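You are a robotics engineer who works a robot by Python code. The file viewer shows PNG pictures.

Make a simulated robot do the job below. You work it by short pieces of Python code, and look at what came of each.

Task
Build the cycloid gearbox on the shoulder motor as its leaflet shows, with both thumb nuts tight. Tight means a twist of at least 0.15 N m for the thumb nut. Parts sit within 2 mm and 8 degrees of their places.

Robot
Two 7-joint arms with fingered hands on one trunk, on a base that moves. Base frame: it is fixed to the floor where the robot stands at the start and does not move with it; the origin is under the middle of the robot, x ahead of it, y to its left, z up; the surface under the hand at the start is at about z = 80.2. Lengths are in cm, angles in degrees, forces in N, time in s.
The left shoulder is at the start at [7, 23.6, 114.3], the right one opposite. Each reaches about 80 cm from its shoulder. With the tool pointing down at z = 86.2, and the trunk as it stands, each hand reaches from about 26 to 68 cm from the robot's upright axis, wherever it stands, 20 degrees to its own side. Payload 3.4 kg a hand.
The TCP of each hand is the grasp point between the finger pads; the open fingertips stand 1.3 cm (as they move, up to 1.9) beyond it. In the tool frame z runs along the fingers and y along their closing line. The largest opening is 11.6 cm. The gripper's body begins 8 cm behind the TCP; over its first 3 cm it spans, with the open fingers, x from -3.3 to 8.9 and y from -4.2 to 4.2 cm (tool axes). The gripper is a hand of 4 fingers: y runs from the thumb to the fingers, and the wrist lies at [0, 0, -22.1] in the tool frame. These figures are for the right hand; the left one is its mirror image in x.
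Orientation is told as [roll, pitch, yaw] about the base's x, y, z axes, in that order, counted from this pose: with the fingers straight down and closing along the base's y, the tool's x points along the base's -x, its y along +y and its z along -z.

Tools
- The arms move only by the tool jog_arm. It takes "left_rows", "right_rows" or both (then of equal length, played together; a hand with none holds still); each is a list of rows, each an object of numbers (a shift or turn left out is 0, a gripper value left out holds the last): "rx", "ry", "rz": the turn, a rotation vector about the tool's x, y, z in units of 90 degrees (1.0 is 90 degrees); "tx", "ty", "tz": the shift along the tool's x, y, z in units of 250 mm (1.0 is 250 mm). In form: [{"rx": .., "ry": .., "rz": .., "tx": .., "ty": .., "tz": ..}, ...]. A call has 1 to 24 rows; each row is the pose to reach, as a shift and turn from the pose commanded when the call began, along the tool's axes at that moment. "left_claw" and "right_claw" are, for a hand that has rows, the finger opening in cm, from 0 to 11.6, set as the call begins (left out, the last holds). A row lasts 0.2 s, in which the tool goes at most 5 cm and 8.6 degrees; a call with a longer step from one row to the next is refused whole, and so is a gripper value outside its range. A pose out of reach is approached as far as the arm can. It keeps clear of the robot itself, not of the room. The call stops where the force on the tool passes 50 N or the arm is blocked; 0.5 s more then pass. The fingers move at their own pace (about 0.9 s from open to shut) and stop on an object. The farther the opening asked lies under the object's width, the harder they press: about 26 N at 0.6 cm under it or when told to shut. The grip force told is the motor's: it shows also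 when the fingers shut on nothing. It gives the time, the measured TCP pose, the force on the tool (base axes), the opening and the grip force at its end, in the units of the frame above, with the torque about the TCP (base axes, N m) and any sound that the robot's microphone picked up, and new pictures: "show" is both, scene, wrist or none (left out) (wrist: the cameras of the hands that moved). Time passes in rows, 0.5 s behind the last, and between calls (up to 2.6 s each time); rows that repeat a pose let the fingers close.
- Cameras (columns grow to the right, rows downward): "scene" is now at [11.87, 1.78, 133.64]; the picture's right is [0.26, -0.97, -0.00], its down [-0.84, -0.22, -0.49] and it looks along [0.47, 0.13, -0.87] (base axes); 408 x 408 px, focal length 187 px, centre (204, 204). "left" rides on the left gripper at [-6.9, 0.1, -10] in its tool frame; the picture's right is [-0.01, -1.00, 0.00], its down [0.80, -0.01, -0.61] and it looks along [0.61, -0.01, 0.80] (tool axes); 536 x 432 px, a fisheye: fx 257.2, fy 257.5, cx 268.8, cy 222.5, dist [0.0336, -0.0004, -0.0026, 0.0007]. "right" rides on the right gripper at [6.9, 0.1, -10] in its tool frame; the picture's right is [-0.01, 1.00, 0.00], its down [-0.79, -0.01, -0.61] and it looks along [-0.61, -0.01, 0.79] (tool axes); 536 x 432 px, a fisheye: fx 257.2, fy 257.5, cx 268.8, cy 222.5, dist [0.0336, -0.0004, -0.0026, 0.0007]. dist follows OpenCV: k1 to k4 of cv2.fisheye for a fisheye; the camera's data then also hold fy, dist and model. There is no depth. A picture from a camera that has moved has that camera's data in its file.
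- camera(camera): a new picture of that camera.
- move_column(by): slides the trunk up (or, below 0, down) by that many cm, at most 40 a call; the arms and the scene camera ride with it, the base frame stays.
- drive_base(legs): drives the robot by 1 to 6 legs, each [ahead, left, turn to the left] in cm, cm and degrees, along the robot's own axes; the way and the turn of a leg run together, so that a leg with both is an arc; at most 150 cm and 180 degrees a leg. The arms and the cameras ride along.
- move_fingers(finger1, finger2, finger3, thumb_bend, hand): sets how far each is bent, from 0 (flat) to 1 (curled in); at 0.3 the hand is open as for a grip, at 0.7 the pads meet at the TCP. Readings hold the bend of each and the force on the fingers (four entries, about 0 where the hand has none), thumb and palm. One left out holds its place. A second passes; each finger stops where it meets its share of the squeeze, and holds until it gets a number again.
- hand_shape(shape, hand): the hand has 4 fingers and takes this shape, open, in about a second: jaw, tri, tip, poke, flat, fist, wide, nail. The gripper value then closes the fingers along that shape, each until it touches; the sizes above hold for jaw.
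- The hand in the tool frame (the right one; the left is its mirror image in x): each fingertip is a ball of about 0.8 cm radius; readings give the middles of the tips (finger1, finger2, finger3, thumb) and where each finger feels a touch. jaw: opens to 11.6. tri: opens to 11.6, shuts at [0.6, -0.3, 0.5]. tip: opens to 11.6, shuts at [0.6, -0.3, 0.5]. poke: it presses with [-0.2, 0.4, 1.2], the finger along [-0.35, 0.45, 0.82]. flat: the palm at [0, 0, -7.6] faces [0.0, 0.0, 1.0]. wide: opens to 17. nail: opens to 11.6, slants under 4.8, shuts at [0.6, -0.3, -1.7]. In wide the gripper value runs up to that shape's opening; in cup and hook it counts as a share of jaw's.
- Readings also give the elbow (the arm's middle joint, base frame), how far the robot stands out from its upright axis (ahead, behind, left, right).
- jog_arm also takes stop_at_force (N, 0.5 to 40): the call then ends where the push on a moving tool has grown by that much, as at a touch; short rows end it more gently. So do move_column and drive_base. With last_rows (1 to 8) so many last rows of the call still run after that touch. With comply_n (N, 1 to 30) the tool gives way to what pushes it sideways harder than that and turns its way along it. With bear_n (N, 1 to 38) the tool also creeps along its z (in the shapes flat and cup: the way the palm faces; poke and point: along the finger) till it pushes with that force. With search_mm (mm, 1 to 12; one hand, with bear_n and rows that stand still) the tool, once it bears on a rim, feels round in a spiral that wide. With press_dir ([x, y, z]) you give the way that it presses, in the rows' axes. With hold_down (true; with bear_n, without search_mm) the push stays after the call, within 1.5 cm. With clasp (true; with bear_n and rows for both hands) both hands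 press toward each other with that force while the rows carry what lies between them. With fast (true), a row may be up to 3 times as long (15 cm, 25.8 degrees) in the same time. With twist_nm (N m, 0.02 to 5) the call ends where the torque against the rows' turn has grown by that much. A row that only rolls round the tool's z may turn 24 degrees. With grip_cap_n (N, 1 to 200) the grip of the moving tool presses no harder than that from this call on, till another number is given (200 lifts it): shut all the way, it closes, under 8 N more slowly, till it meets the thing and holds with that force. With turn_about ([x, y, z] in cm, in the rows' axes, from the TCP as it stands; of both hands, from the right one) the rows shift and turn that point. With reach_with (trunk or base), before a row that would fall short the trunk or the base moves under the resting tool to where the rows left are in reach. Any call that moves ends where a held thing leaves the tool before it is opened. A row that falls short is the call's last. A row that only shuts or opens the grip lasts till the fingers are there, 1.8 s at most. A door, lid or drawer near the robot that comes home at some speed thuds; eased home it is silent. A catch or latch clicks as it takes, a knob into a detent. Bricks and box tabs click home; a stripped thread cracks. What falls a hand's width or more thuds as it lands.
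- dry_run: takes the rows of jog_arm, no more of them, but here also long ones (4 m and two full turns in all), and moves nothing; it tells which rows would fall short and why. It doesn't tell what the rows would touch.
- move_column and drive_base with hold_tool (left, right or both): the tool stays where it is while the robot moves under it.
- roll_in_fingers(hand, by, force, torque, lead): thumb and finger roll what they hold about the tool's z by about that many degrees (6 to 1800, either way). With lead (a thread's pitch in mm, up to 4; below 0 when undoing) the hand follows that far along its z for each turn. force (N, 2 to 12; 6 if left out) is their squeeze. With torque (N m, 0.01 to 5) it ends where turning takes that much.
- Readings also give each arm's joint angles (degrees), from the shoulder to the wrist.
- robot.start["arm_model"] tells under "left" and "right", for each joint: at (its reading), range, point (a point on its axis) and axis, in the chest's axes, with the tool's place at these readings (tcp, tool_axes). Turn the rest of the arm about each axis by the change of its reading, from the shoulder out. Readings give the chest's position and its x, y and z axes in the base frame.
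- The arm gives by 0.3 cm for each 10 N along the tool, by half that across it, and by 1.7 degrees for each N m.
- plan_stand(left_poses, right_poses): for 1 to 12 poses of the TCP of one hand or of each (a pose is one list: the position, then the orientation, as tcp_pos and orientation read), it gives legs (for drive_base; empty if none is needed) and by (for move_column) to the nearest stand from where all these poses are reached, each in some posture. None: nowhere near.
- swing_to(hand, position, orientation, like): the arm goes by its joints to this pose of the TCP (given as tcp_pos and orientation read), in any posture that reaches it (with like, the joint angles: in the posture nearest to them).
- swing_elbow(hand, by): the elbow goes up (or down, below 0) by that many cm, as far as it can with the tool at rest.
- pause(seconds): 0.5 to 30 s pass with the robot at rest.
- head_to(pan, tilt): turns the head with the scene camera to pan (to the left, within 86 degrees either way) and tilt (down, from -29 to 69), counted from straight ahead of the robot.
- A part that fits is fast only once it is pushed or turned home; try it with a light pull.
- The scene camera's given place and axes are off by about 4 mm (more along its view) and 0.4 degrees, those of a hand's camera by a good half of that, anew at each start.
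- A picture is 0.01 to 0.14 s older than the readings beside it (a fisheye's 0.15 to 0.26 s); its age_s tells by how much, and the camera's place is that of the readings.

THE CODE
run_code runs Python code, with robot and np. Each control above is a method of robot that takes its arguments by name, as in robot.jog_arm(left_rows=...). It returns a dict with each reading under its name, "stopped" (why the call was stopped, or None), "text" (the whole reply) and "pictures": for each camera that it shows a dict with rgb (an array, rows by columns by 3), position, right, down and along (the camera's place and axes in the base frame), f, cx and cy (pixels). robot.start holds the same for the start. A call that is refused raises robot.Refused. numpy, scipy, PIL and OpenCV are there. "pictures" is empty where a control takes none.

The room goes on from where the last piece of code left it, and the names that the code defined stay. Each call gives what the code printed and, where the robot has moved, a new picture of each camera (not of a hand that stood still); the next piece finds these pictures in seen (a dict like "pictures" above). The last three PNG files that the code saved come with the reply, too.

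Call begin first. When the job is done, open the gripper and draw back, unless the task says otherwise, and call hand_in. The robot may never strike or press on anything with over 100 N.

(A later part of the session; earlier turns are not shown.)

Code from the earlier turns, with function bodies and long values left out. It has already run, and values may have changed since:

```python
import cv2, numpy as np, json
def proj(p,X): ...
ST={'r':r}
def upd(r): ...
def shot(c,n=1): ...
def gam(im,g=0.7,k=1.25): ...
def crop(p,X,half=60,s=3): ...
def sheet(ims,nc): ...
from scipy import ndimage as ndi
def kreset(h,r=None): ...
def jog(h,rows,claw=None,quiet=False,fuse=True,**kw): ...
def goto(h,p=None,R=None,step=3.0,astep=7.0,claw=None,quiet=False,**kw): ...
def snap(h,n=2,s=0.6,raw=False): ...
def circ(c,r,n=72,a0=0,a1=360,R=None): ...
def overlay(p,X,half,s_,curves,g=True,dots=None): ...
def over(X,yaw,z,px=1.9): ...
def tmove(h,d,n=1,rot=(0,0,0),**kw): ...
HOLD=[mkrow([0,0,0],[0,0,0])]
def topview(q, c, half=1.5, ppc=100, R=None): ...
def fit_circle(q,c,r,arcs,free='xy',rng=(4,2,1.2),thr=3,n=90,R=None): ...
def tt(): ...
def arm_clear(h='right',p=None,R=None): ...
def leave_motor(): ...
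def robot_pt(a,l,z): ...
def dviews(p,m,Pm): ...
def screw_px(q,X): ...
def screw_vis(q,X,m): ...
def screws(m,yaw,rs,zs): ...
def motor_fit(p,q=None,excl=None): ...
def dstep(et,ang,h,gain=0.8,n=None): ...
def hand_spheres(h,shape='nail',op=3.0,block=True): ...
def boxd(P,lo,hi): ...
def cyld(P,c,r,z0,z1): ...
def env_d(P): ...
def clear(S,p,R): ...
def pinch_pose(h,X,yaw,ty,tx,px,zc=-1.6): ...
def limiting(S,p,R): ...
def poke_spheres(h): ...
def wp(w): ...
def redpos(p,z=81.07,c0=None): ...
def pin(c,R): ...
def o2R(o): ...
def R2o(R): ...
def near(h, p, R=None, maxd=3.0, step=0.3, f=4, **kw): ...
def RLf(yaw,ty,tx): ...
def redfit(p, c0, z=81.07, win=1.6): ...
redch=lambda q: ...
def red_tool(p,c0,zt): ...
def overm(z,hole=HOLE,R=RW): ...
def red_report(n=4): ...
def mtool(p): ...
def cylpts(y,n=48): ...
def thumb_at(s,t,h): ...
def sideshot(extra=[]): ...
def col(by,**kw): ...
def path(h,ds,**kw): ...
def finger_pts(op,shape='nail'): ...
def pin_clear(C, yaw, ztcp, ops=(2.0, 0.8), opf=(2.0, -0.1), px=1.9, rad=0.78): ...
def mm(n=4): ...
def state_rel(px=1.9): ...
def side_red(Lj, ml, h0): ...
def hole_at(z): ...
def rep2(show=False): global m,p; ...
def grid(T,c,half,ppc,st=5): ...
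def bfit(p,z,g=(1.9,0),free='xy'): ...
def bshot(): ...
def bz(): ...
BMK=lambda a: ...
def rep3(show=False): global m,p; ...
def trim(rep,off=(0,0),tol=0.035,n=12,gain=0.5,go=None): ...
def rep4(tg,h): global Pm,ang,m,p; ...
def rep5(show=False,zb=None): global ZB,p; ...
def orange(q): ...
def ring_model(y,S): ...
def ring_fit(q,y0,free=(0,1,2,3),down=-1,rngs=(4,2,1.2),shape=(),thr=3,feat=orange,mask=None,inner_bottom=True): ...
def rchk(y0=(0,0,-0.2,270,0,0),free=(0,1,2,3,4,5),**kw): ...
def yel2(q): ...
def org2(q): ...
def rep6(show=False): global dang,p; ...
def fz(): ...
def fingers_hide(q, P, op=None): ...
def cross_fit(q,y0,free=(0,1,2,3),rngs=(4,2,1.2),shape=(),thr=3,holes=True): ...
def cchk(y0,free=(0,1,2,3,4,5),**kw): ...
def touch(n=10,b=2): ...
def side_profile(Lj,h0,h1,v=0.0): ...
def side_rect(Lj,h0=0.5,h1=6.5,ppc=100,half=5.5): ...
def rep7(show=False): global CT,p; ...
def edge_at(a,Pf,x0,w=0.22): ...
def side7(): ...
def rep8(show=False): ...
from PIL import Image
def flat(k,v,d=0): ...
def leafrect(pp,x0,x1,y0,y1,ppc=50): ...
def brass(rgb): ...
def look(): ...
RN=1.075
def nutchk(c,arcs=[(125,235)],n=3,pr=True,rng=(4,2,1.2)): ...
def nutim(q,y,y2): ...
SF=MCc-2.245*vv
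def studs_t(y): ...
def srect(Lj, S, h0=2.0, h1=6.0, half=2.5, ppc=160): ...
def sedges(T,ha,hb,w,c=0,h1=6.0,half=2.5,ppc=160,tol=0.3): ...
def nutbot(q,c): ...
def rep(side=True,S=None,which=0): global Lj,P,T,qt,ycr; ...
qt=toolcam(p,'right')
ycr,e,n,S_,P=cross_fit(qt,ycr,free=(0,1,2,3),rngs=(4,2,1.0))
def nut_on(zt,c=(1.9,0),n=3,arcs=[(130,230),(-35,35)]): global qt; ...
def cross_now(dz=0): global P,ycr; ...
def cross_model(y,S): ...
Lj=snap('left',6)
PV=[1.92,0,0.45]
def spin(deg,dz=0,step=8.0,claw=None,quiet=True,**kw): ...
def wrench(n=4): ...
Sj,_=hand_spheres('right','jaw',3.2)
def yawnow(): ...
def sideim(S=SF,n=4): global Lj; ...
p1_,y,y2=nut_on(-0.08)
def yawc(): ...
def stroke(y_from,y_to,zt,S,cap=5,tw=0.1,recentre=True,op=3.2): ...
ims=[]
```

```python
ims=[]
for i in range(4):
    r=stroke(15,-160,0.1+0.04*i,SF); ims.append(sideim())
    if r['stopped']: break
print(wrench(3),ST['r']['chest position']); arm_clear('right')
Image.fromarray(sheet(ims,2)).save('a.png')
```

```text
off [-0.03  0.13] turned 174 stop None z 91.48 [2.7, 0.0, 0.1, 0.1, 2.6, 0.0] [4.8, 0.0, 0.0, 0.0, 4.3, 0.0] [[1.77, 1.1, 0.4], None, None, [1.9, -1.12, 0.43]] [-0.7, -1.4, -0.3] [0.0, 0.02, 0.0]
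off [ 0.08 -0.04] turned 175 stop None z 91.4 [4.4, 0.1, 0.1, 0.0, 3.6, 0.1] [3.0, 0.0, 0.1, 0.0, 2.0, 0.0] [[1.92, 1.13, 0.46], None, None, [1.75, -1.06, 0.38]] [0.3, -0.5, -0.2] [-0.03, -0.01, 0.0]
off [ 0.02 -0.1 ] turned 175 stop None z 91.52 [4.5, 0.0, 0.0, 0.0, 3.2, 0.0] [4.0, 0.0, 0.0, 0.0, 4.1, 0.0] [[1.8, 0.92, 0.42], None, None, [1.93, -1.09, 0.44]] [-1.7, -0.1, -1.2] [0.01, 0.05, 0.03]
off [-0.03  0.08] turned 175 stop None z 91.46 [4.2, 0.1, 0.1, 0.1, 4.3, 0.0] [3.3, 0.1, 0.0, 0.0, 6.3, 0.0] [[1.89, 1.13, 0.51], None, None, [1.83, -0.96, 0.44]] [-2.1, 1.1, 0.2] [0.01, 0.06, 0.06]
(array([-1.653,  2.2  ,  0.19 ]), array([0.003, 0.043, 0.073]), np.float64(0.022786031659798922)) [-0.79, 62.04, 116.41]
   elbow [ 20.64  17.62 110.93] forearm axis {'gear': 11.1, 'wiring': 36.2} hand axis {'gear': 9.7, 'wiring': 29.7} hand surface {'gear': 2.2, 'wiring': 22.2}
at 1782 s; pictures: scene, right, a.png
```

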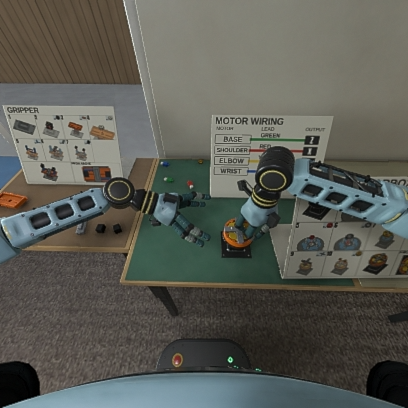

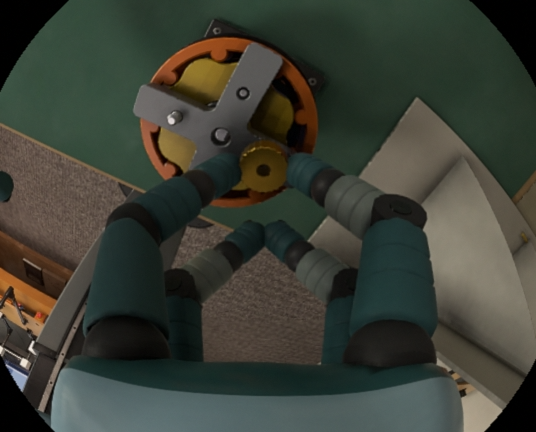

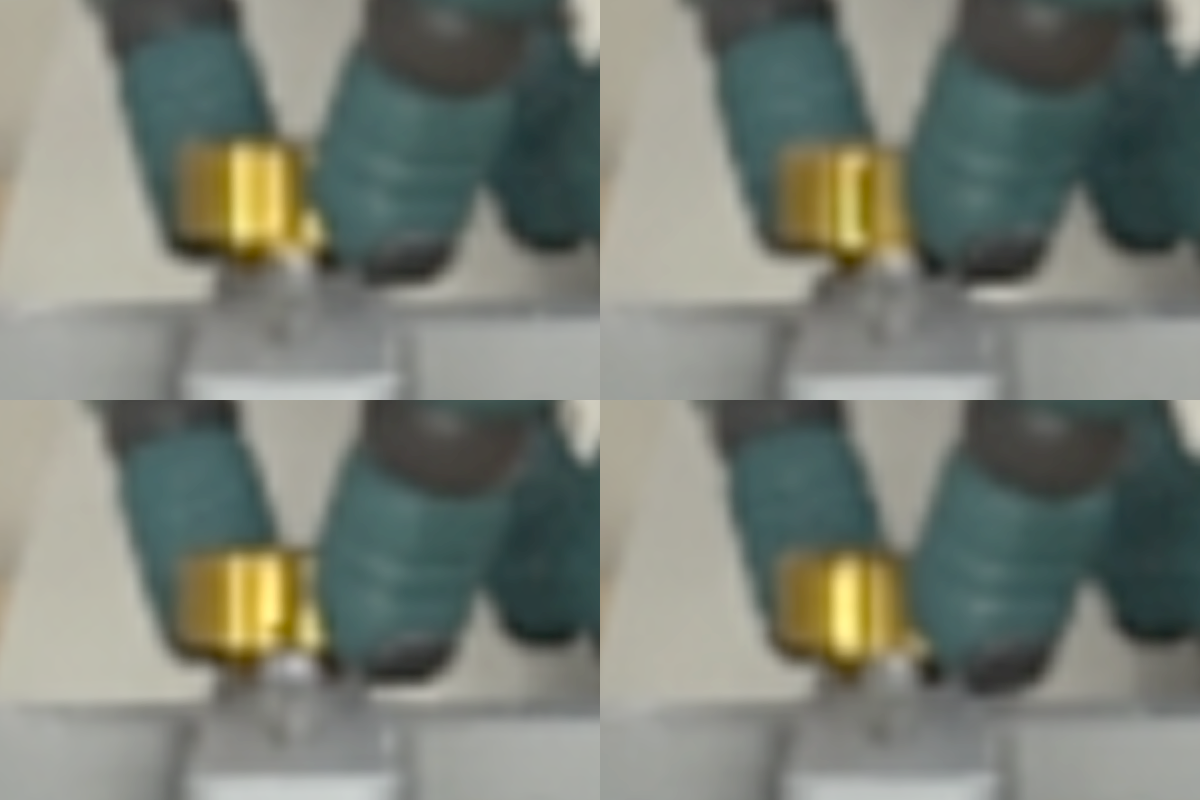

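```python
jog('right',HOLD*4,claw=3.2,quiet=True)
col(1.6)
r=upd(robot.swing_elbow(hand='right',by=5)); kreset('right'); print(r['stopped'],r['right_tcp_pos'],r['right_orientation'],r['chest position']); arm_clear('right')
spin(-(-9.6-yawc()))
p,y,y2=nut_on(1.85); ycr=np.array([y2[0],y2[1]+2.245,3.1,0,0,0.]); print(y,y2,cross_now(),p['tcp']); arm_clear('right')
Lj=snap('left',6); T,_=srect(Lj,SF); Image.fromarray(gam(T)).save('a.png')
Image.fromarray(overlay(qt,ycr[:3],95,5,[circ(y[:3],RN),circ(y2[:3],0.28,20),P])).save('b.png')
```

```text
None [37.91, 42.74, 93.01] [-0.1, 0.0, -159.8] [-0.73, 61.94, 118.59]
   elbow [ 20.75  17.25 117.91] forearm axis {'gear': 12.8, 'wiring': 36.9} hand axis {'gear': 9.9, 'wiring': 30.4} hand surface {'gear': 1.9, 'wiring': 22.9}
[ 1.787 -0.112  1.85 ] [ 1.867 -0.004  1.85 ] (array([ 1.961,  2.224,  2.983, -0.209,  0.   ,  0.   ]), np.float64(0.17246979166101745)) [41.57 43.07 93.03]
   elbow [ 22.77  18.85 117.93] forearm axis {'gear': 11.4, 'wiring': 33.8} hand axis {'gear': 10.5, 'wiring': 27.3} hand surface {'gear': 3.3, 'wiring': 20.8}
at 1791 s; pictures: scene, right, left, a.png, b.png
```

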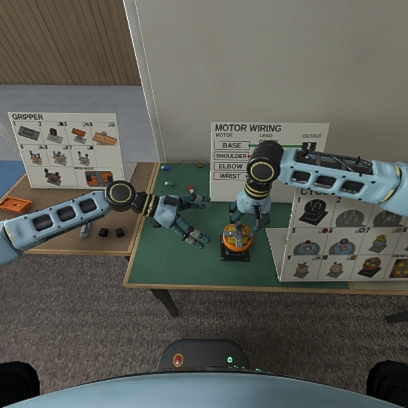

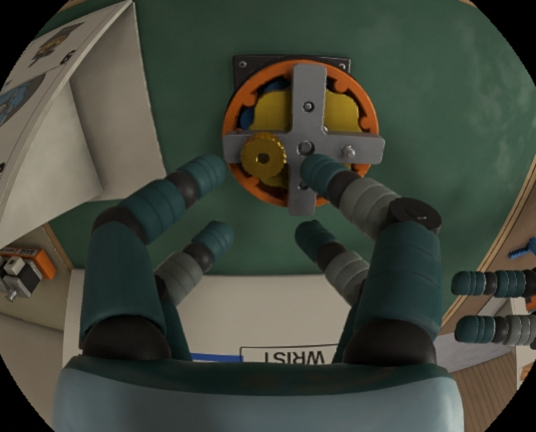

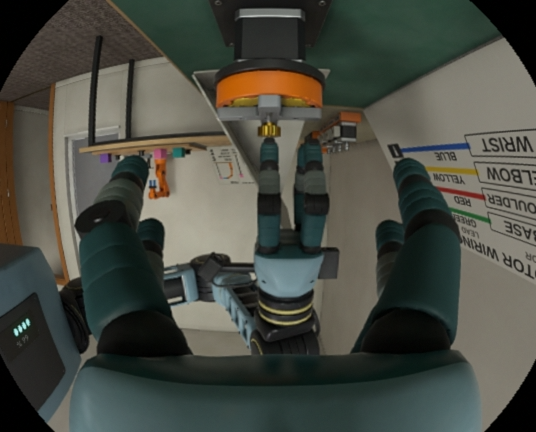

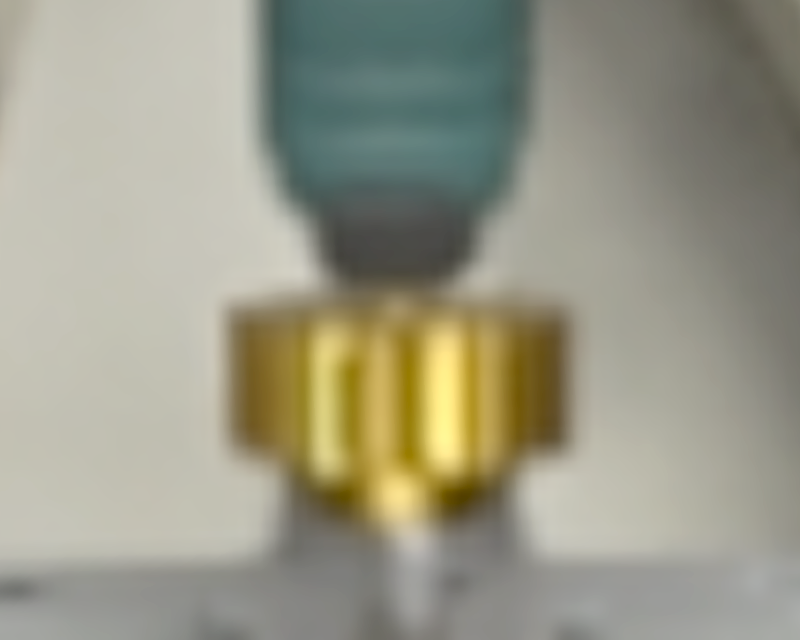

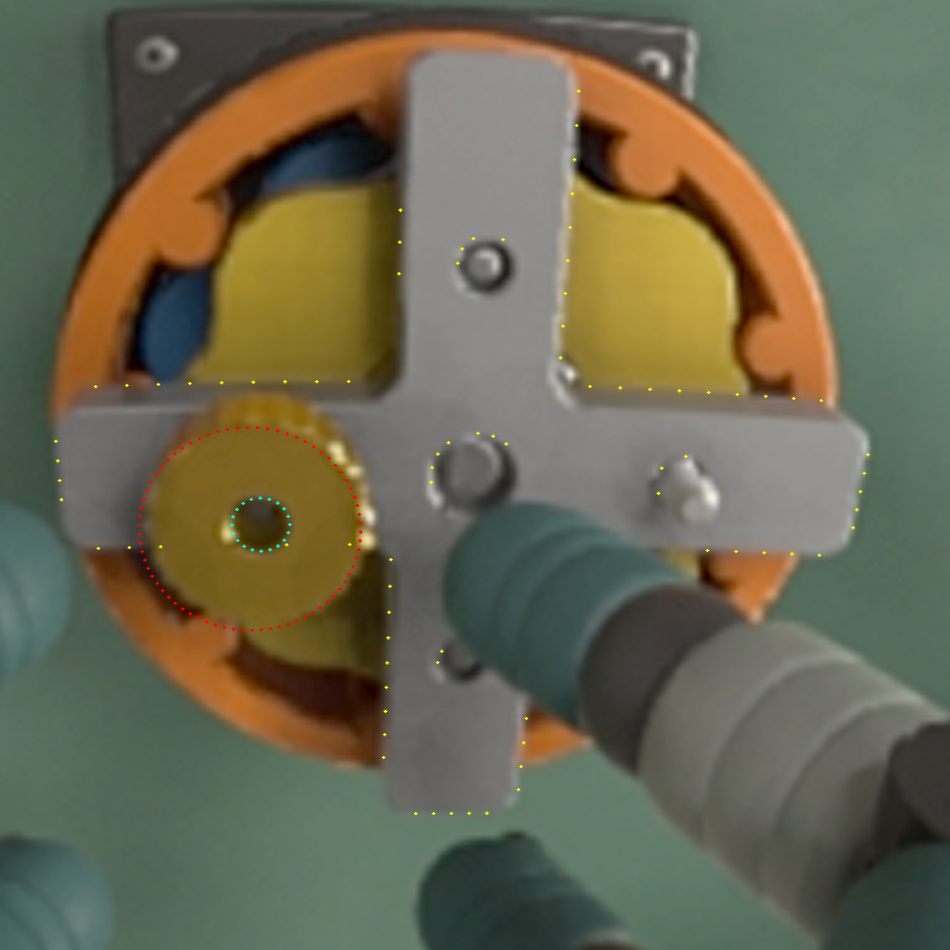

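```python
r=col(-1.55,stop_at_force=3); print(r['right_tcp_pos'],fz())
def stroke(y_from,y_to,zt,S,cap=5,tw=0.1,recentre=True,op=3.2,step=7.5):
    jog('right',HOLD*4,claw=op,quiet=True)
    if abs(y_from-yawc())>2:
        r=spin(-(y_from-yawc()),step=8,stop_at_force=5)
        if r['stopped'] or r['short']: raise RuntimeError('return stopped %s'%r['stopped'])
    p,y,y2=nut_on(zt,n=2); c=y2[:2]; d=c-[PV[0],0]
    if np.hypot(*(y-y2)[:2])>0.2 or np.hypot(*d)>0.35: raise RuntimeError('nut fit %s %s'%(y,y2))
    if recentre and np.hypot(*d)>0.1: tmove('right',[0.7*d[0],0.7*d[1],0],quiet=True)
    jog('right',HOLD*5,claw=0,grip_cap_n=cap,quiet=True); a0=yawc(); f0=ST['r']['right_finger forces']
    r=spin(a0-y_to,step=step,twist_nm=tw)
    print('off',np.round(d,2),'turned %.0f'%(a0-yawc()),'stop',r['stopped'],'z',r['right_tcp_pos'][2],f0,r['right_finger forces'],r.get('right_touch'),r['right_wrist_force'],r['right_torque'],'elbow z',r['right_elbow'][2])
    return r
ims=[]
for i in range(3):
    r=stroke(15,-145,0.22,SF,cap=10,tw=0.12); ims.append(sideim())
    if r['stopped']: break
print(wrench(4),ST['r']['chest position']); arm_clear('right')
Image.fromarray(sheet(ims,3)).save('a.png')
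```

```text
[41.61, 42.99, 91.57] [-0.13 -0.01 -0.14]
off [ 0.03 -0.08] turned 160 stop None z 91.41 [9.0, 0.0, 0.1, 0.0, 8.9, 0.1] [10.5, 0.1, 0.1, 0.0, 10.1, 0.0] [[1.87, 1.05, 0.43], None, None, [1.81, -1.04, 0.35]] [-0.7, -1.7, 0.9] [-0.01, -0.07, 0.07] elbow z 116.07
t=1816.6 stop=stopped in row 11 (right hand): the torque grew by the amount asked; the commanded pose is now the measured one pos=[40.72, 41.87, 91.41] ori=[0.0, 0.2, -53.5] F=[1.3, 1.3, -0.6] T=[-0.01, -0.02, 0.1] w=1.35 gf=10.0
    right_touch : [[1.83, 0.95, 0.39], None, None, [1.9, -1.11, 0.39]]
    stops so far : 1, the hardest at 51 N
    stopped in row 11 (right hand) : the torque grew by the amount asked; the commanded pose is now the measured one
off [ 0.   -0.06] turned 68 stop stopped in row 11 (right hand): the torque grew by the amount asked; the commanded pose is now the measured one z 91.41 [8.6, 0.0, 0.0, 0.0, 8.2, 0.1] [9.8, 0.0, 0.0, 0.0, 8.6, 0.1] [[1.83, 0.95, 0.39], None, None, [1.9, -1.11, 0.39]] [1.3, 1.3, -0.6] [-0.01, -0.02, 0.1] elbow z 116.26
(array([1.575, 0.917, 0.012]), array([-0.028, -0.013,  0.085]), np.float64(0.11981527775629289)) [-0.77, 62.1, 117.37]
   elbow [ 21.65  17.72 116.26] forearm axis {'gear': 10.0, 'wiring': 33.6} hand axis {'gear': 9.1, 'wiring': 27.1} hand surface {'gear': 2.0, 'wiring': 18.7}
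at 1819 s; pictures: scene, right, left, a.png
```

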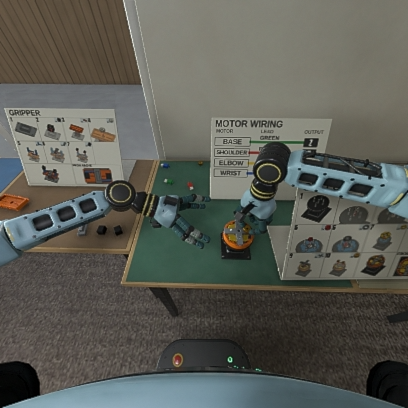

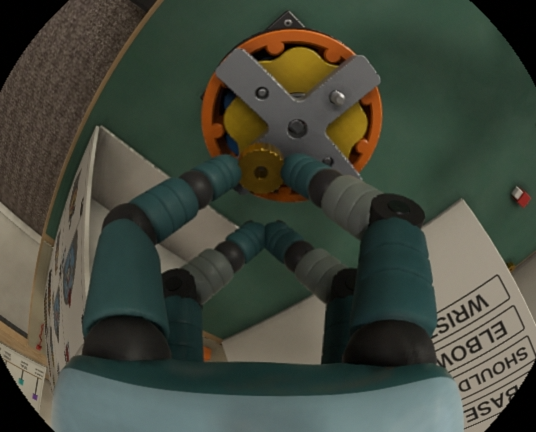

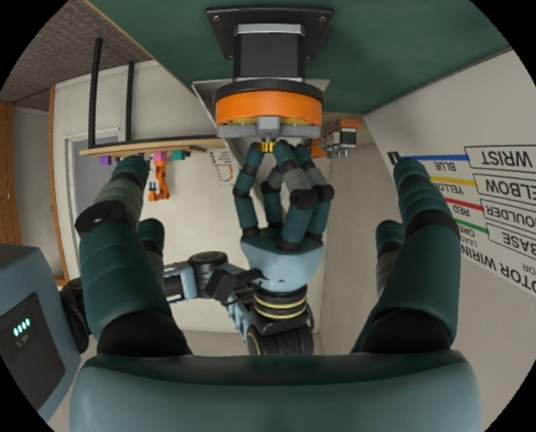

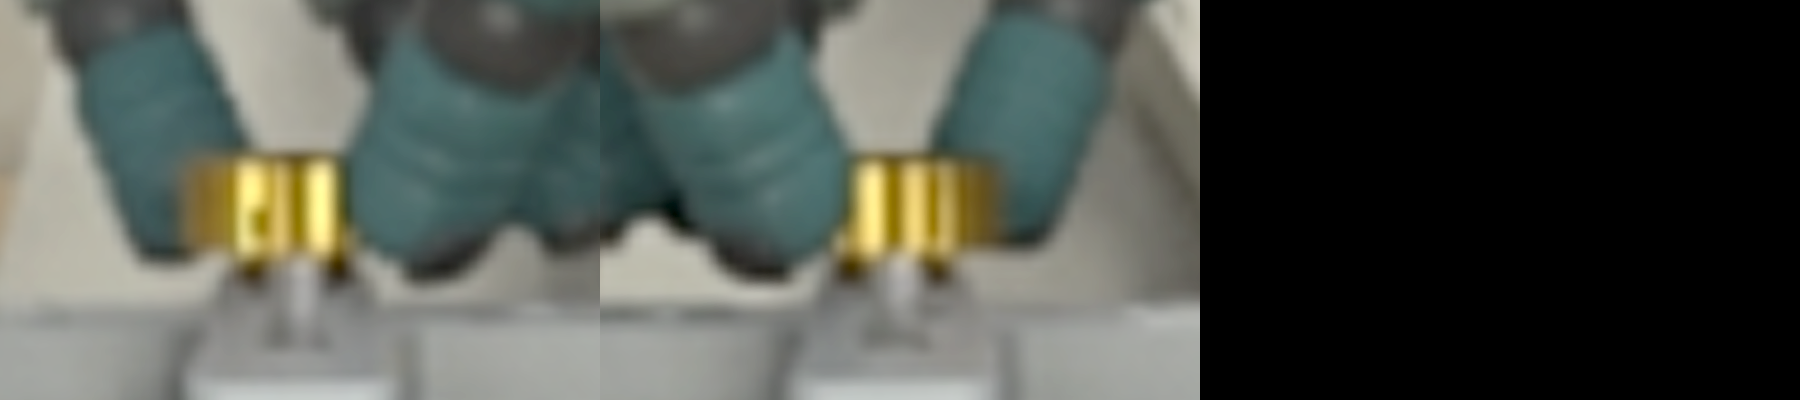

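```python
r=jog('right',HOLD*4,claw=0,grip_cap_n=18,quiet=True); tt(); print(wrench(4))
def tighten(goal=0.23,n=12,d=3):
    for i in range(n):
        r=spin(d,step=1.5); F,M,tq=wrench(4); print('yaw %.1f'%yawnow(),'twist %.3f'%tq,F,M,ST['r']['right_finger forces'],ST['r'].get('right_touch'),[(k,r[k]) for k in r if 'sound' in k or 'heard' in k])
        if tq>goal or r['stopped'] or 'right_touch' not in ST['r']: break
    return tq
tighten()
p,y,y2=nut_on(0.25); print(y,y2)
Image.fromarray(sheet([cv2.resize(gam(crop(qt,y,45,6)),(400,400)),sideim()[:,100:500]],2)).save('a.png')
```

```text
1820.6 [17.1, 0.0, 0.1, 0.0, 16.0, 0.1] [[1.88, 1.0, 0.39], None, None, [2.0, -1.11, 0.41]] 1.27
(array([1.042, 0.68 , 0.027]), array([-0.02 , -0.028,  0.098]), np.float64(0.12137287629203293))
yaw -56.5 twist 0.152 [1.615 0.812 0.72 ] [0.033 0.022 0.118] [18.7, 0.1, 0.0, 0.1, 16.6, 0.0] [[1.86, 0.96, 0.44], None, None, [1.92, -1.09, 0.43]] []
yaw -59.3 twist 0.161 [1.53  1.14  0.013] [-0.025  0.015  0.125] [18.4, 0.0, 0.0, 0.1, 16.6, 0.1] [[1.82, 1.07, 0.42], None, None, [1.89, -1.05, 0.4]] []
yaw -62.5 twist 0.198 [ 2.415 -0.038 -0.018] [-0.053 -0.005  0.158] [18.5, 0.1, 0.0, 0.1, 16.4, 0.0] [[1.78, 0.94, 0.4], None, None, [1.91, -1.06, 0.48]] []
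yaw -65.5 twist 0.188 [ 2.355 -1.085 -0.025] [-0.018 -0.01   0.155] [18.4, 0.0, 0.0, 0.0, 16.7, 0.0] [[1.75, 1.08, 0.43], None, None, [1.91, -1.18, 0.42]] []
yaw -68.4 twist 0.206 [ 0.708 -0.54   0.045] [-0.025  0.038  0.198] [18.1, 0.0, 0.0, 0.1, 18.3, 0.1] [[1.8, 1.03, 0.48], None, None, [1.85, -1.22, 0.4]] []
yaw -71.2 twist 0.223 [ 1.685 -0.508  1.615] [0.02  0.005 0.195] [20.2, 0.0, 0.0, 0.0, 17.6, 0.0] [[1.8, 1.07, 0.43], None, None, [1.88, -1.28, 0.41]] []
yaw -74.4 twist 0.071 [ 1.107  3.958 -0.01 ] [ 0.005 -0.007  0.03 ] [18.1, 0.1, 0.1, 0.0, 14.9, 0.0] [[1.68, 1.05, 0.38], None, None, [1.72, -1.12, 0.38]] []
yaw -77.4 twist 0.127 [3.227 6.197 0.038] [-0.005 -0.013  0.04 ] [20.2, 0.1, 0.0, 0.0, 13.9, 0.0] [[1.64, 1.01, 0.4], None, None, [1.93, -1.12, 0.4]] []
yaw -80.5 twist 0.113 [ 1.197  6.32  -0.17 ] [0.003 0.005 0.07 ] [19.6, 0.0, 0.0, 0.0, 14.8, 0.0] [[1.73, 1.05, 0.46], None, None, [1.87, -1.03, 0.47]] []
yaw -83.3 twist 0.144 [ 2.228  4.978 -0.045] [ 0.003 -0.002  0.09 ] [20.4, 0.0, 0.0, 0.0, 16.0, 0.0] [[1.82, 0.98, 0.45], None, None, [1.86, -1.04, 0.4]] []
yaw -86.7 twist 0.084 [3.888 4.01  0.085] [-0.005 -0.003  0.005] [18.8, 0.1, 0.0, 0.1, 15.1, 0.1] [[1.88, 1.02, 0.4], None, None, [1.87, -1.05, 0.44]] []
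yaw -89.8 twist 0.113 [3.272 2.833 0.862] [ 0.035 -0.003  0.05 ] [19.0, 0.0, 0.0, 0.0, 15.9, 0.0] [[1.9, 0.99, 0.35], None, None, [1.88, -1.11, 0.38]] []
[ 1.776 -0.069  0.25 ] [ 1.781 -0.063  0.25 ]
at 1860 s; pictures: scene, right, a.png
```

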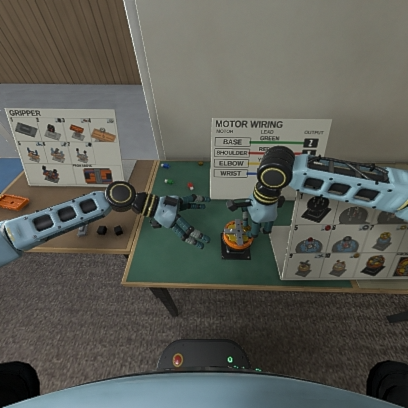

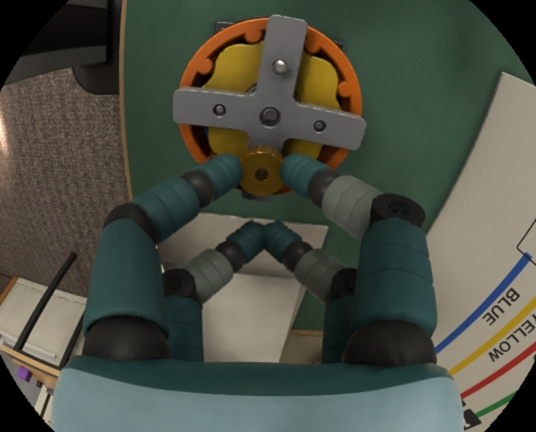

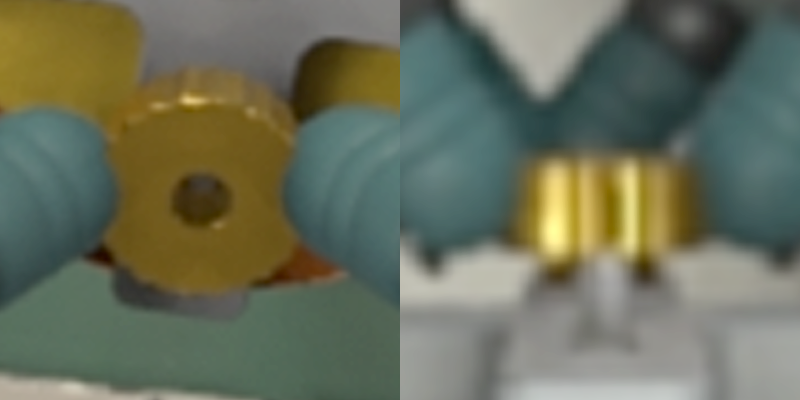

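```python
KNOWN=set(robot.start.keys())|set(ST['r'].keys())|{'right_touch','left_touch','short'}
LOG=[]
def upd(r):
    ST['r']=r
    for k in r:
        if k not in KNOWN and 'joints allow' not in k and 'stopped in row' not in k: print('   !!',k,':',r[k]); LOG.append((r['t'],k,r[k]))
    return r
print(sorted(KNOWN))
jog('right',HOLD*4,claw=3.2,quiet=True); print(wrench(4))
p,y,y2=nut_on(0.25); print(y,y2,p['tcp'])
ycr=np.array([y2[0]+2.245*np.sin(np.radians(80)),y2[1]+0.39,1.5,-80,0,0.]); print(cross_now())
Image.fromarray(overlay(qt,ycr[:3],100,5,[circ(y[:3],RN),circ(y2[:3],0.28,20),P])).save('b.png')
Image.fromarray(sideim()).save('a.png')
```

```text
['arm_model', 'chest axes', 'chest position', 'head pan, tilt', 'left_bend', 'left_elbow', 'left_finger forces', 'left_fingertips', 'left_grip_width', 'left_gripper_force', 'left_joint angles', 'left_mean force', 'left_orientation', 'left_shape', 'left_tcp_pos', 'left_torque', 'left_touch', 'left_wrist_force', 'pictures', 'right_bend', 'right_elbow', 'right_finger forces', 'right_fingertips', 'right_grip_width', 'right_gripper_force', 'right_joint angles', 'right_mean force', 'right_orientation', 'right_shape', 'right_tcp_pos', 'right_torque', 'right_touch', 'right_wrist_force', 'robot x, y, heading', 'short', 'stands out', 'stopped', 'stops so far', 't', 'text', 'trunk travel left (down, up)']
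(array([ 0.113, -0.023, -0.125]), array([-0.013, -0.017,  0.   ]), np.float64(0.0021627231330094165))
[ 1.846 -0.024  0.25 ] [ 1.841 -0.031  0.25 ] [39.75 41.57 91.45]
(array([  4.05 ,   0.349,   1.498, -80.216,   0.   ,   0.   ]), np.float64(0.19647776332863093))
at 1866 s; pictures: scene, right, b.png, a.png
```

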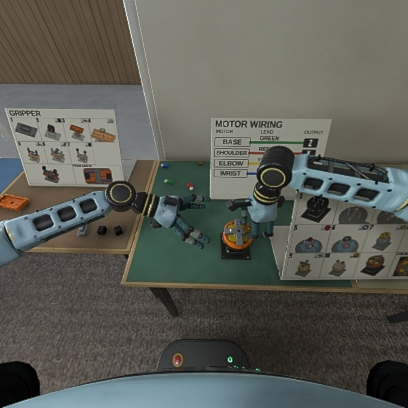

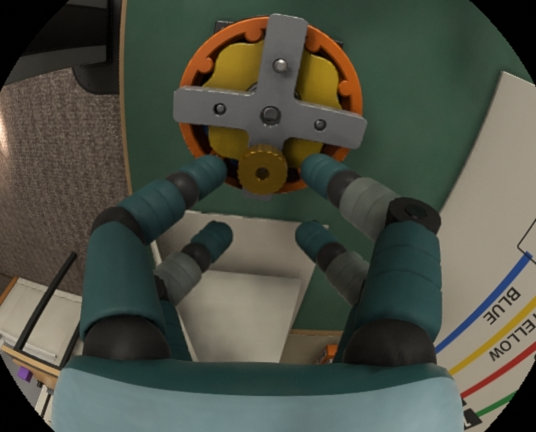

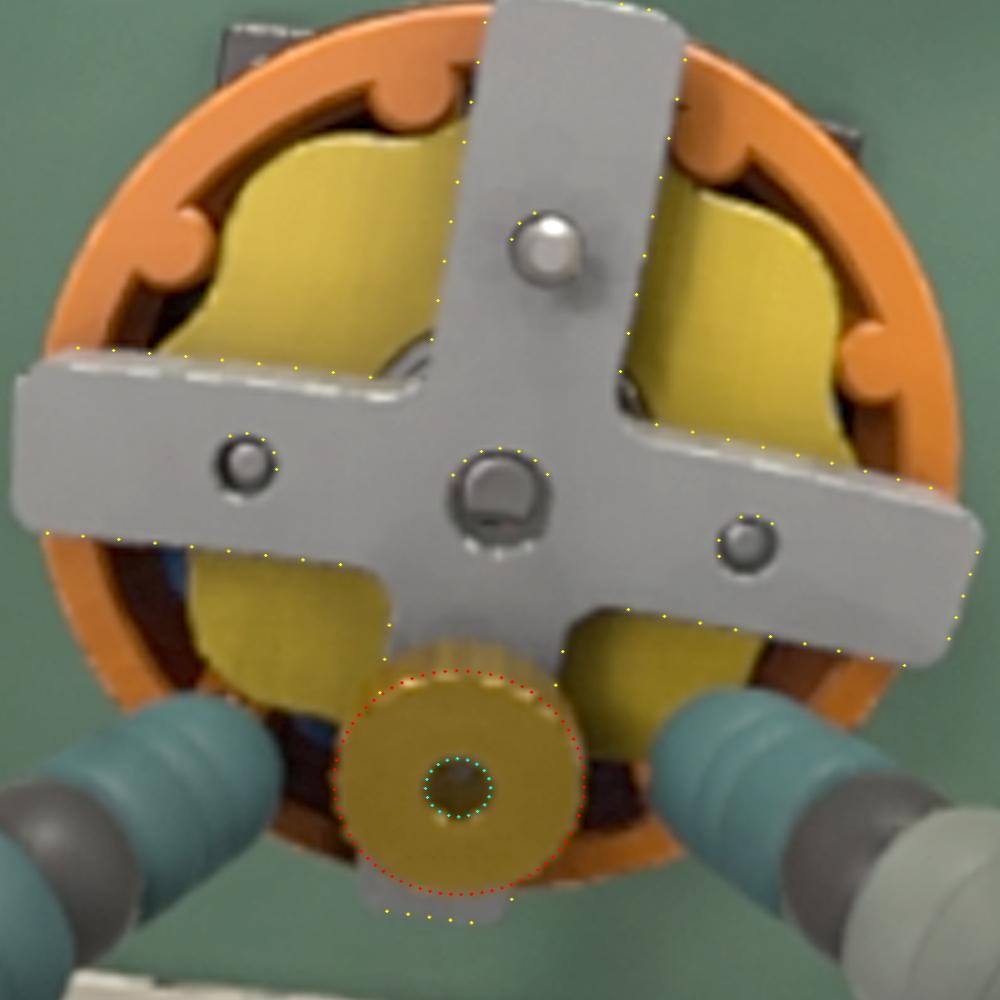

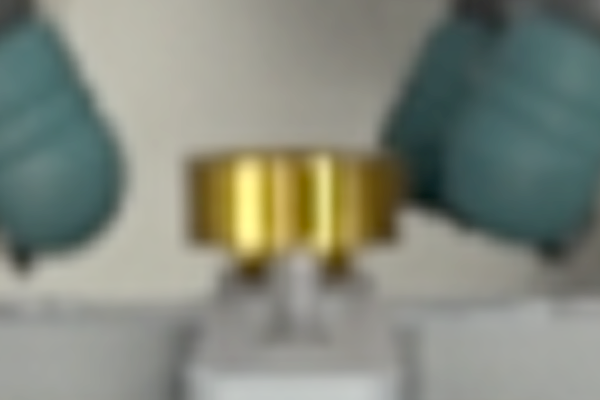

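```python
def knurl(q,c,a0=115,a1=245,Ns=range(20,33),pr=False):
    a=np.radians(np.arange(a0,a1,0.5)); P_=np.array(c)+RN*0.985*np.stack([np.cos(a),np.sin(a),0*a],1); uv=proj(q,P_)
    uvo=proj(q,P_+0.01*np.stack([np.cos(a),np.sin(a),0*a],1)); n=uvo-uv; n/=np.linalg.norm(n,axis=1)[:,None]
    t=np.arange(-2.5,2.51,0.25); S_=uv[:,None]+t[None,:,None]*n[:,None]
    G=np.stack([ndi.map_coordinates(q['rgb'][...,k].astype(float),[S_[...,1],S_[...,0]],order=3) for k in range(3)],-1)
    inn=ndi.gaussian_filter1d(G[:,:3].mean(1),20,axis=0); out=ndi.gaussian_filter1d(G[:,-3:].mean(1),4,axis=0); d=inn-out
    w=(((G-out[:,None])*d[:,None]).sum(-1)/((d*d).sum(-1)[:,None]+30)).clip(-0.2,1.2).sum(1); w=w-ndi.gaussian_filter1d(w,20)
    z={N:(w*np.hanning(len(w))*np.exp(1j*N*a)).sum() for N in Ns}
    if pr: print({N:round(abs(v),1) for N,v in z.items()})
    return z
z=knurl(qt,y2,pr=True)
tmove('right',[-0.04,-0.03,0],quiet=True)
r=jog('right',HOLD*6,claw=0,grip_cap_n=22,quiet=True); tt(); print(wrench(3))
KN=[]
def tighten(goal=0.2,n=8,d=2,zt=0.25):
    for i in range(n):
        r=spin(d,step=1.0); F,M,tq=wrench(4); p,y,y2=nut_on(zt); KN.append((yawnow(),tq,qt,y2))
        ph=np.degrees(np.angle(knurl(qt,y2,Ns=[24])[24]))/24
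        print('yaw %.1f'%yawnow(),'twist %.3f'%tq,'phase %.1f'%ph,y2[:2],F,ST['r']['right_finger forces'],ST['r'].get('right_touch'))
        if tq>goal or r['stopped'] or 'right_touch' not in ST['r'] or np.hypot(F[0],F[1])>5: break
    return tq
tighten(0.19,n=5)
Image.fromarray(sheet([gam(crop(k[2],k[3],35,6)) for k in KN],3)).save('a.png')
```

```text
{20: np.float64(9.0), 21: np.float64(22.0), 22: np.float64(36.5), 23: np.float64(46.0), 24: np.float64(45.9), 25: np.float64(36.0), 26: np.float64(21.5), 27: np.float64(11.1), 28: np.float64(10.5), 29: np.float64(10.4), 30: np.float64(10.0), 31: np.float64(11.5), 32: np.float64(11.9)}
   1868.7 [10.2, 0.1, 0.0, 0.0, 10.5, 0.0] [[1.9, 1.09, 0.39], None, None, [1.93, -0.94, 0.39]] 1.25
(array([-1.037,  0.283, -0.077]), array([-0.037, -0.013,  0.03 ]), np.float64(0.01008872699976452))
yaw -91.7 twist 0.040 phase -4.9 [ 1.699 -0.248] [-0.13  -0.107  0.022] [20.1, 0.0, 0.1, 0.1, 20.3, 0.0] [[1.79, 1.09, 0.37], None, None, [1.94, -1.03, 0.32]]
yaw -93.6 twist 0.083 phase 6.3 [ 1.818 -0.255] [ 1.67  -0.408  0.1  ] [21.0, 0.0, 0.1, 0.0, 18.8, 0.1] [[1.85, 1.07, 0.38], None, None, [1.93, -1.0, 0.26]]
yaw -95.4 twist 0.147 phase 7.4 [ 1.804 -0.067] [ 1.745 -0.87   0.02 ] [20.8, 0.1, 0.0, 0.1, 19.1, 0.0] [[1.8, 1.1, 0.33], None, None, [1.93, -1.13, 0.3]]
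yaw -97.4 twist 0.127 phase -6.6 [ 1.759 -0.531] [ 2.038 -1.213  0.135] [21.1, 0.1, 0.1, 0.0, 19.4, 0.0] [[1.81, 1.08, 0.44], None, None, [1.98, -1.12, 0.27]]
yaw -99.3 twist 0.138 phase 5.8 [ 1.757 -0.513] [ 1.698 -2.613  0.02 ] [20.6, 0.1, 0.1, 0.0, 19.8, 0.1] [[1.94, 1.05, 0.36], None, None, [1.82, -1.14, 0.44]]
at 1887 s; pictures: scene, right, a.png
```

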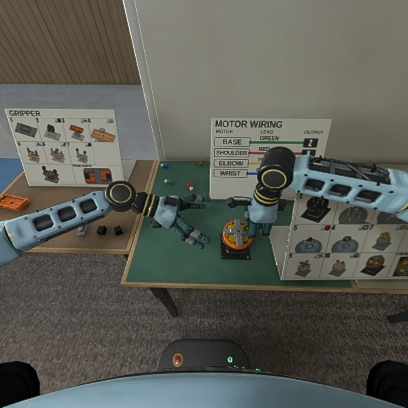

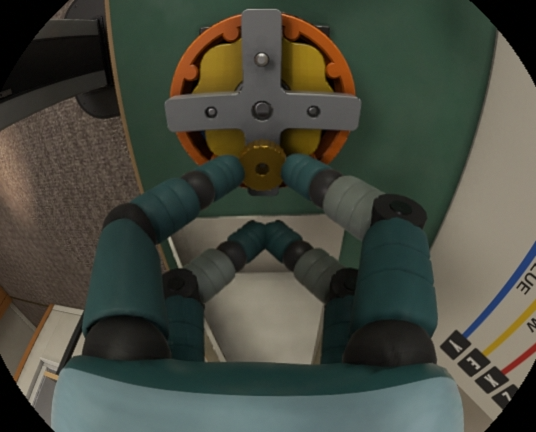

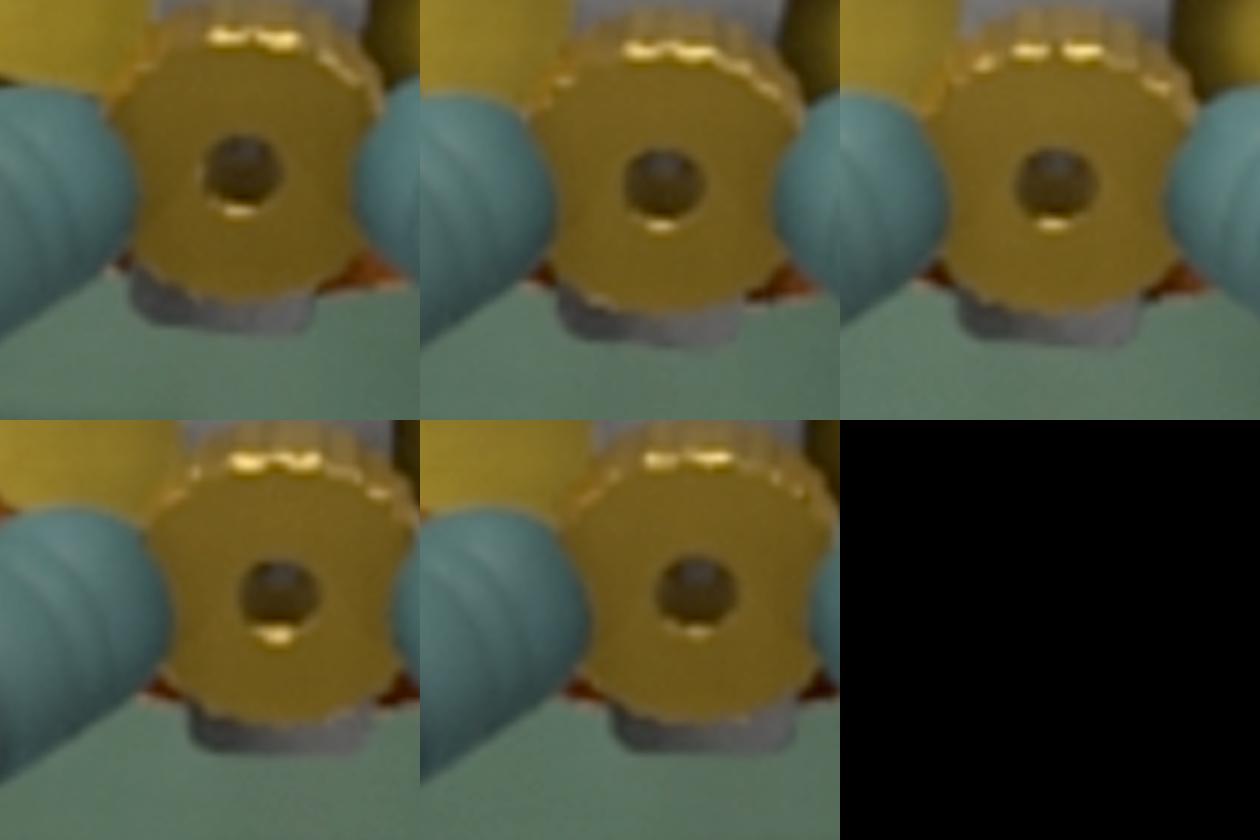

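```python
def knurl_abs(q,yaw,which=0,zc=1.5):
    a=yaw+9.6; sg=1 if which==0 else -1
    y0=np.array([1.88-sg*2.245*np.sin(np.radians(a)),sg*2.245*np.cos(np.radians(a)),zc,a,0,0.])
    y,e,n,S_,P=cross_fit(q,y0,free=(0,1,2,3),rngs=(4,2,1.0)); st=studs_t(y)[which]; c=st-[0,0,1.25]
    y2,res2,k2=fit_circle(q,c,0.28,[(0,360)],free='xy',rng=(1.5,1.0))
    z=knurl(q,y2[:3],a0=130,a1=230,Ns=[24])[24]
    return y,y2[:3],np.degrees(np.angle(z))/24,abs(z)
def unwrap(q,c,a0=0,a1=360,off=0):
    A,Rr=np.meshgrid(np.radians(np.arange(a0,a1,0.3)+off),np.arange(0.75,1.45,0.007)); X=np.array(c)+Rr[...,None]*np.stack([np.cos(A),np.sin(A),0*A],-1); m=proj(q,X).astype(np.float32)
    return gam(cv2.remap(q['rgb'],m[...,0],m[...,1],cv2.INTER_CUBIC))
ims=[]
for yw,tq,q_,_ in KN:
    y,c,ph,am=knurl_abs(q_,yw); print(yw,round(tq,3),y[:4],c,'phase in tool %.1f  vs cross %.1f amp %.0f'%(ph,(ph-y[3])%15,am)); ims.append(unwrap(q_,c,-90,270,off=y[3]+90))
Image.fromarray(np.vstack(ims)).save('a.png')
```

```text
-91.7 0.04 [  4.215   0.306   1.523 -82.227] [ 2.    -0.01   0.273] phase in tool 4.6  vs cross 11.8 amp 44
-93.6 0.083 [  4.23    0.228   1.54  -84.071] [ 1.999 -0.015  0.29 ] phase in tool 3.8  vs cross 12.9 amp 29
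-95.4 0.147 [  4.233   0.148   1.526 -85.802] [ 1.998 -0.025  0.276] phase in tool 1.8  vs cross 12.6 amp 41
-97.4 0.127 [  4.262   0.068   1.544 -87.75 ] [ 2.016 -0.035  0.294] phase in tool -1.0  vs cross 11.8 amp 35
-99.3 0.138 [  4.279  -0.022   1.544 -89.783] [ 2.036 -0.032  0.294] phase in tool -2.7  vs cross 12.1 amp 33
at 1887 s; pictures: a.png
```

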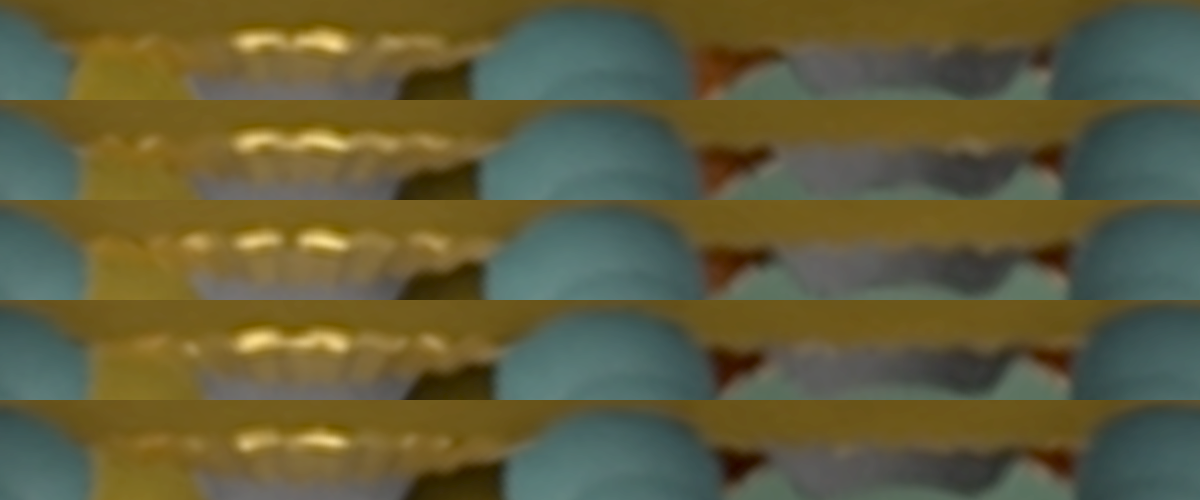

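```python
jog('right',HOLD*5,claw=3.4,quiet=True)
col(2.0)
spin(-(-9.6-yawc()))
leave_motor(); print(ST['r']['right_tcp_pos'],ST['r']['left_tcp_pos'],ST['r']['stands out'])
print(robot.start['arm_model']['right']['range'],robot.start['stands out'])
```

```text
[43.8, 44.04, 113.91] [45.29, 82.19, 122.59] [52.0, 26.3, 57.0, 42.2]
[[-66.0, 170.0], [-23.0, 147.0], [-147.0, 147.0], [2.0, 144.0], [-164.0, 164.0], [-115.0, 115.0], [-172.0, 172.0]] [60.5, 26.3, 50.2, 37.4]
at 1902 s; pictures: scene, right, left
```

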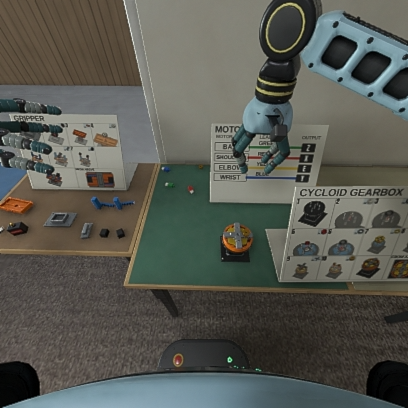

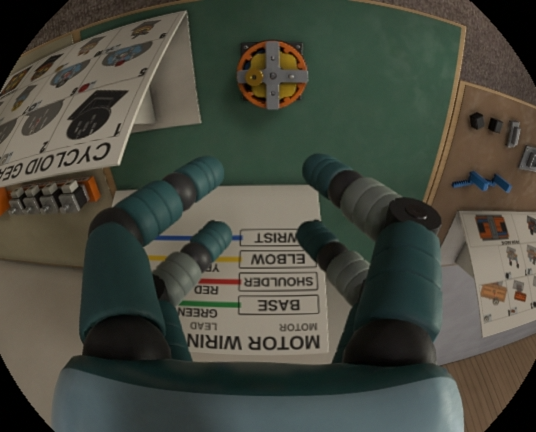

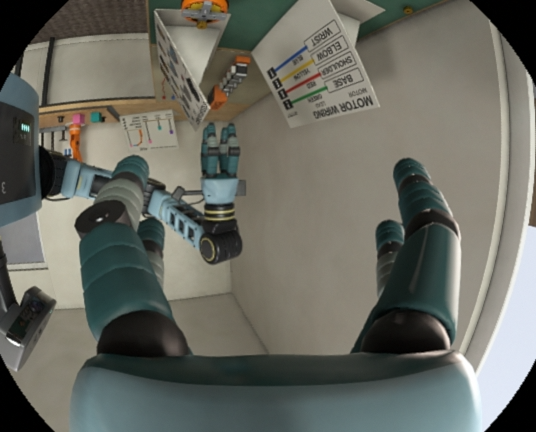

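```python
goto('right',robot_pt(40,-26,118),[0,0,-9.6],quiet=True)
r=upd(robot.head_to(pan=0,tilt=35)); ps=shot('scene',6)
Image.fromarray(ps['rgb']).resize((1224,1224),Image.BICUBIC).save('a.png')
tv=np.ascontiguousarray(topview(ps,[55,60,80.22],half=45,ppc=11))
for x in range(10,101,10): cv2.line(tv,(0,int((100-x)*11)),(990,int((100-x)*11)),(255,255,255),1); cv2.putText(tv,str(x),(2,int((100-x)*11)-2),0,0.5,(255,255,0))
for y in range(20,106,10): cv2.line(tv,(int((105-y)*11),0),(int((105-y)*11),990),(255,255,255),1); cv2.putText(tv,str(y),(int((105-y)*11)+2,12),0,0.5,(255,255,0))
Image.fromarray(tv).save('b.png'); print(ps['position'])
```

```text
[ 12.91  60.08 142.24]
at 1905 s; pictures: scene, right, a.png, b.png
```

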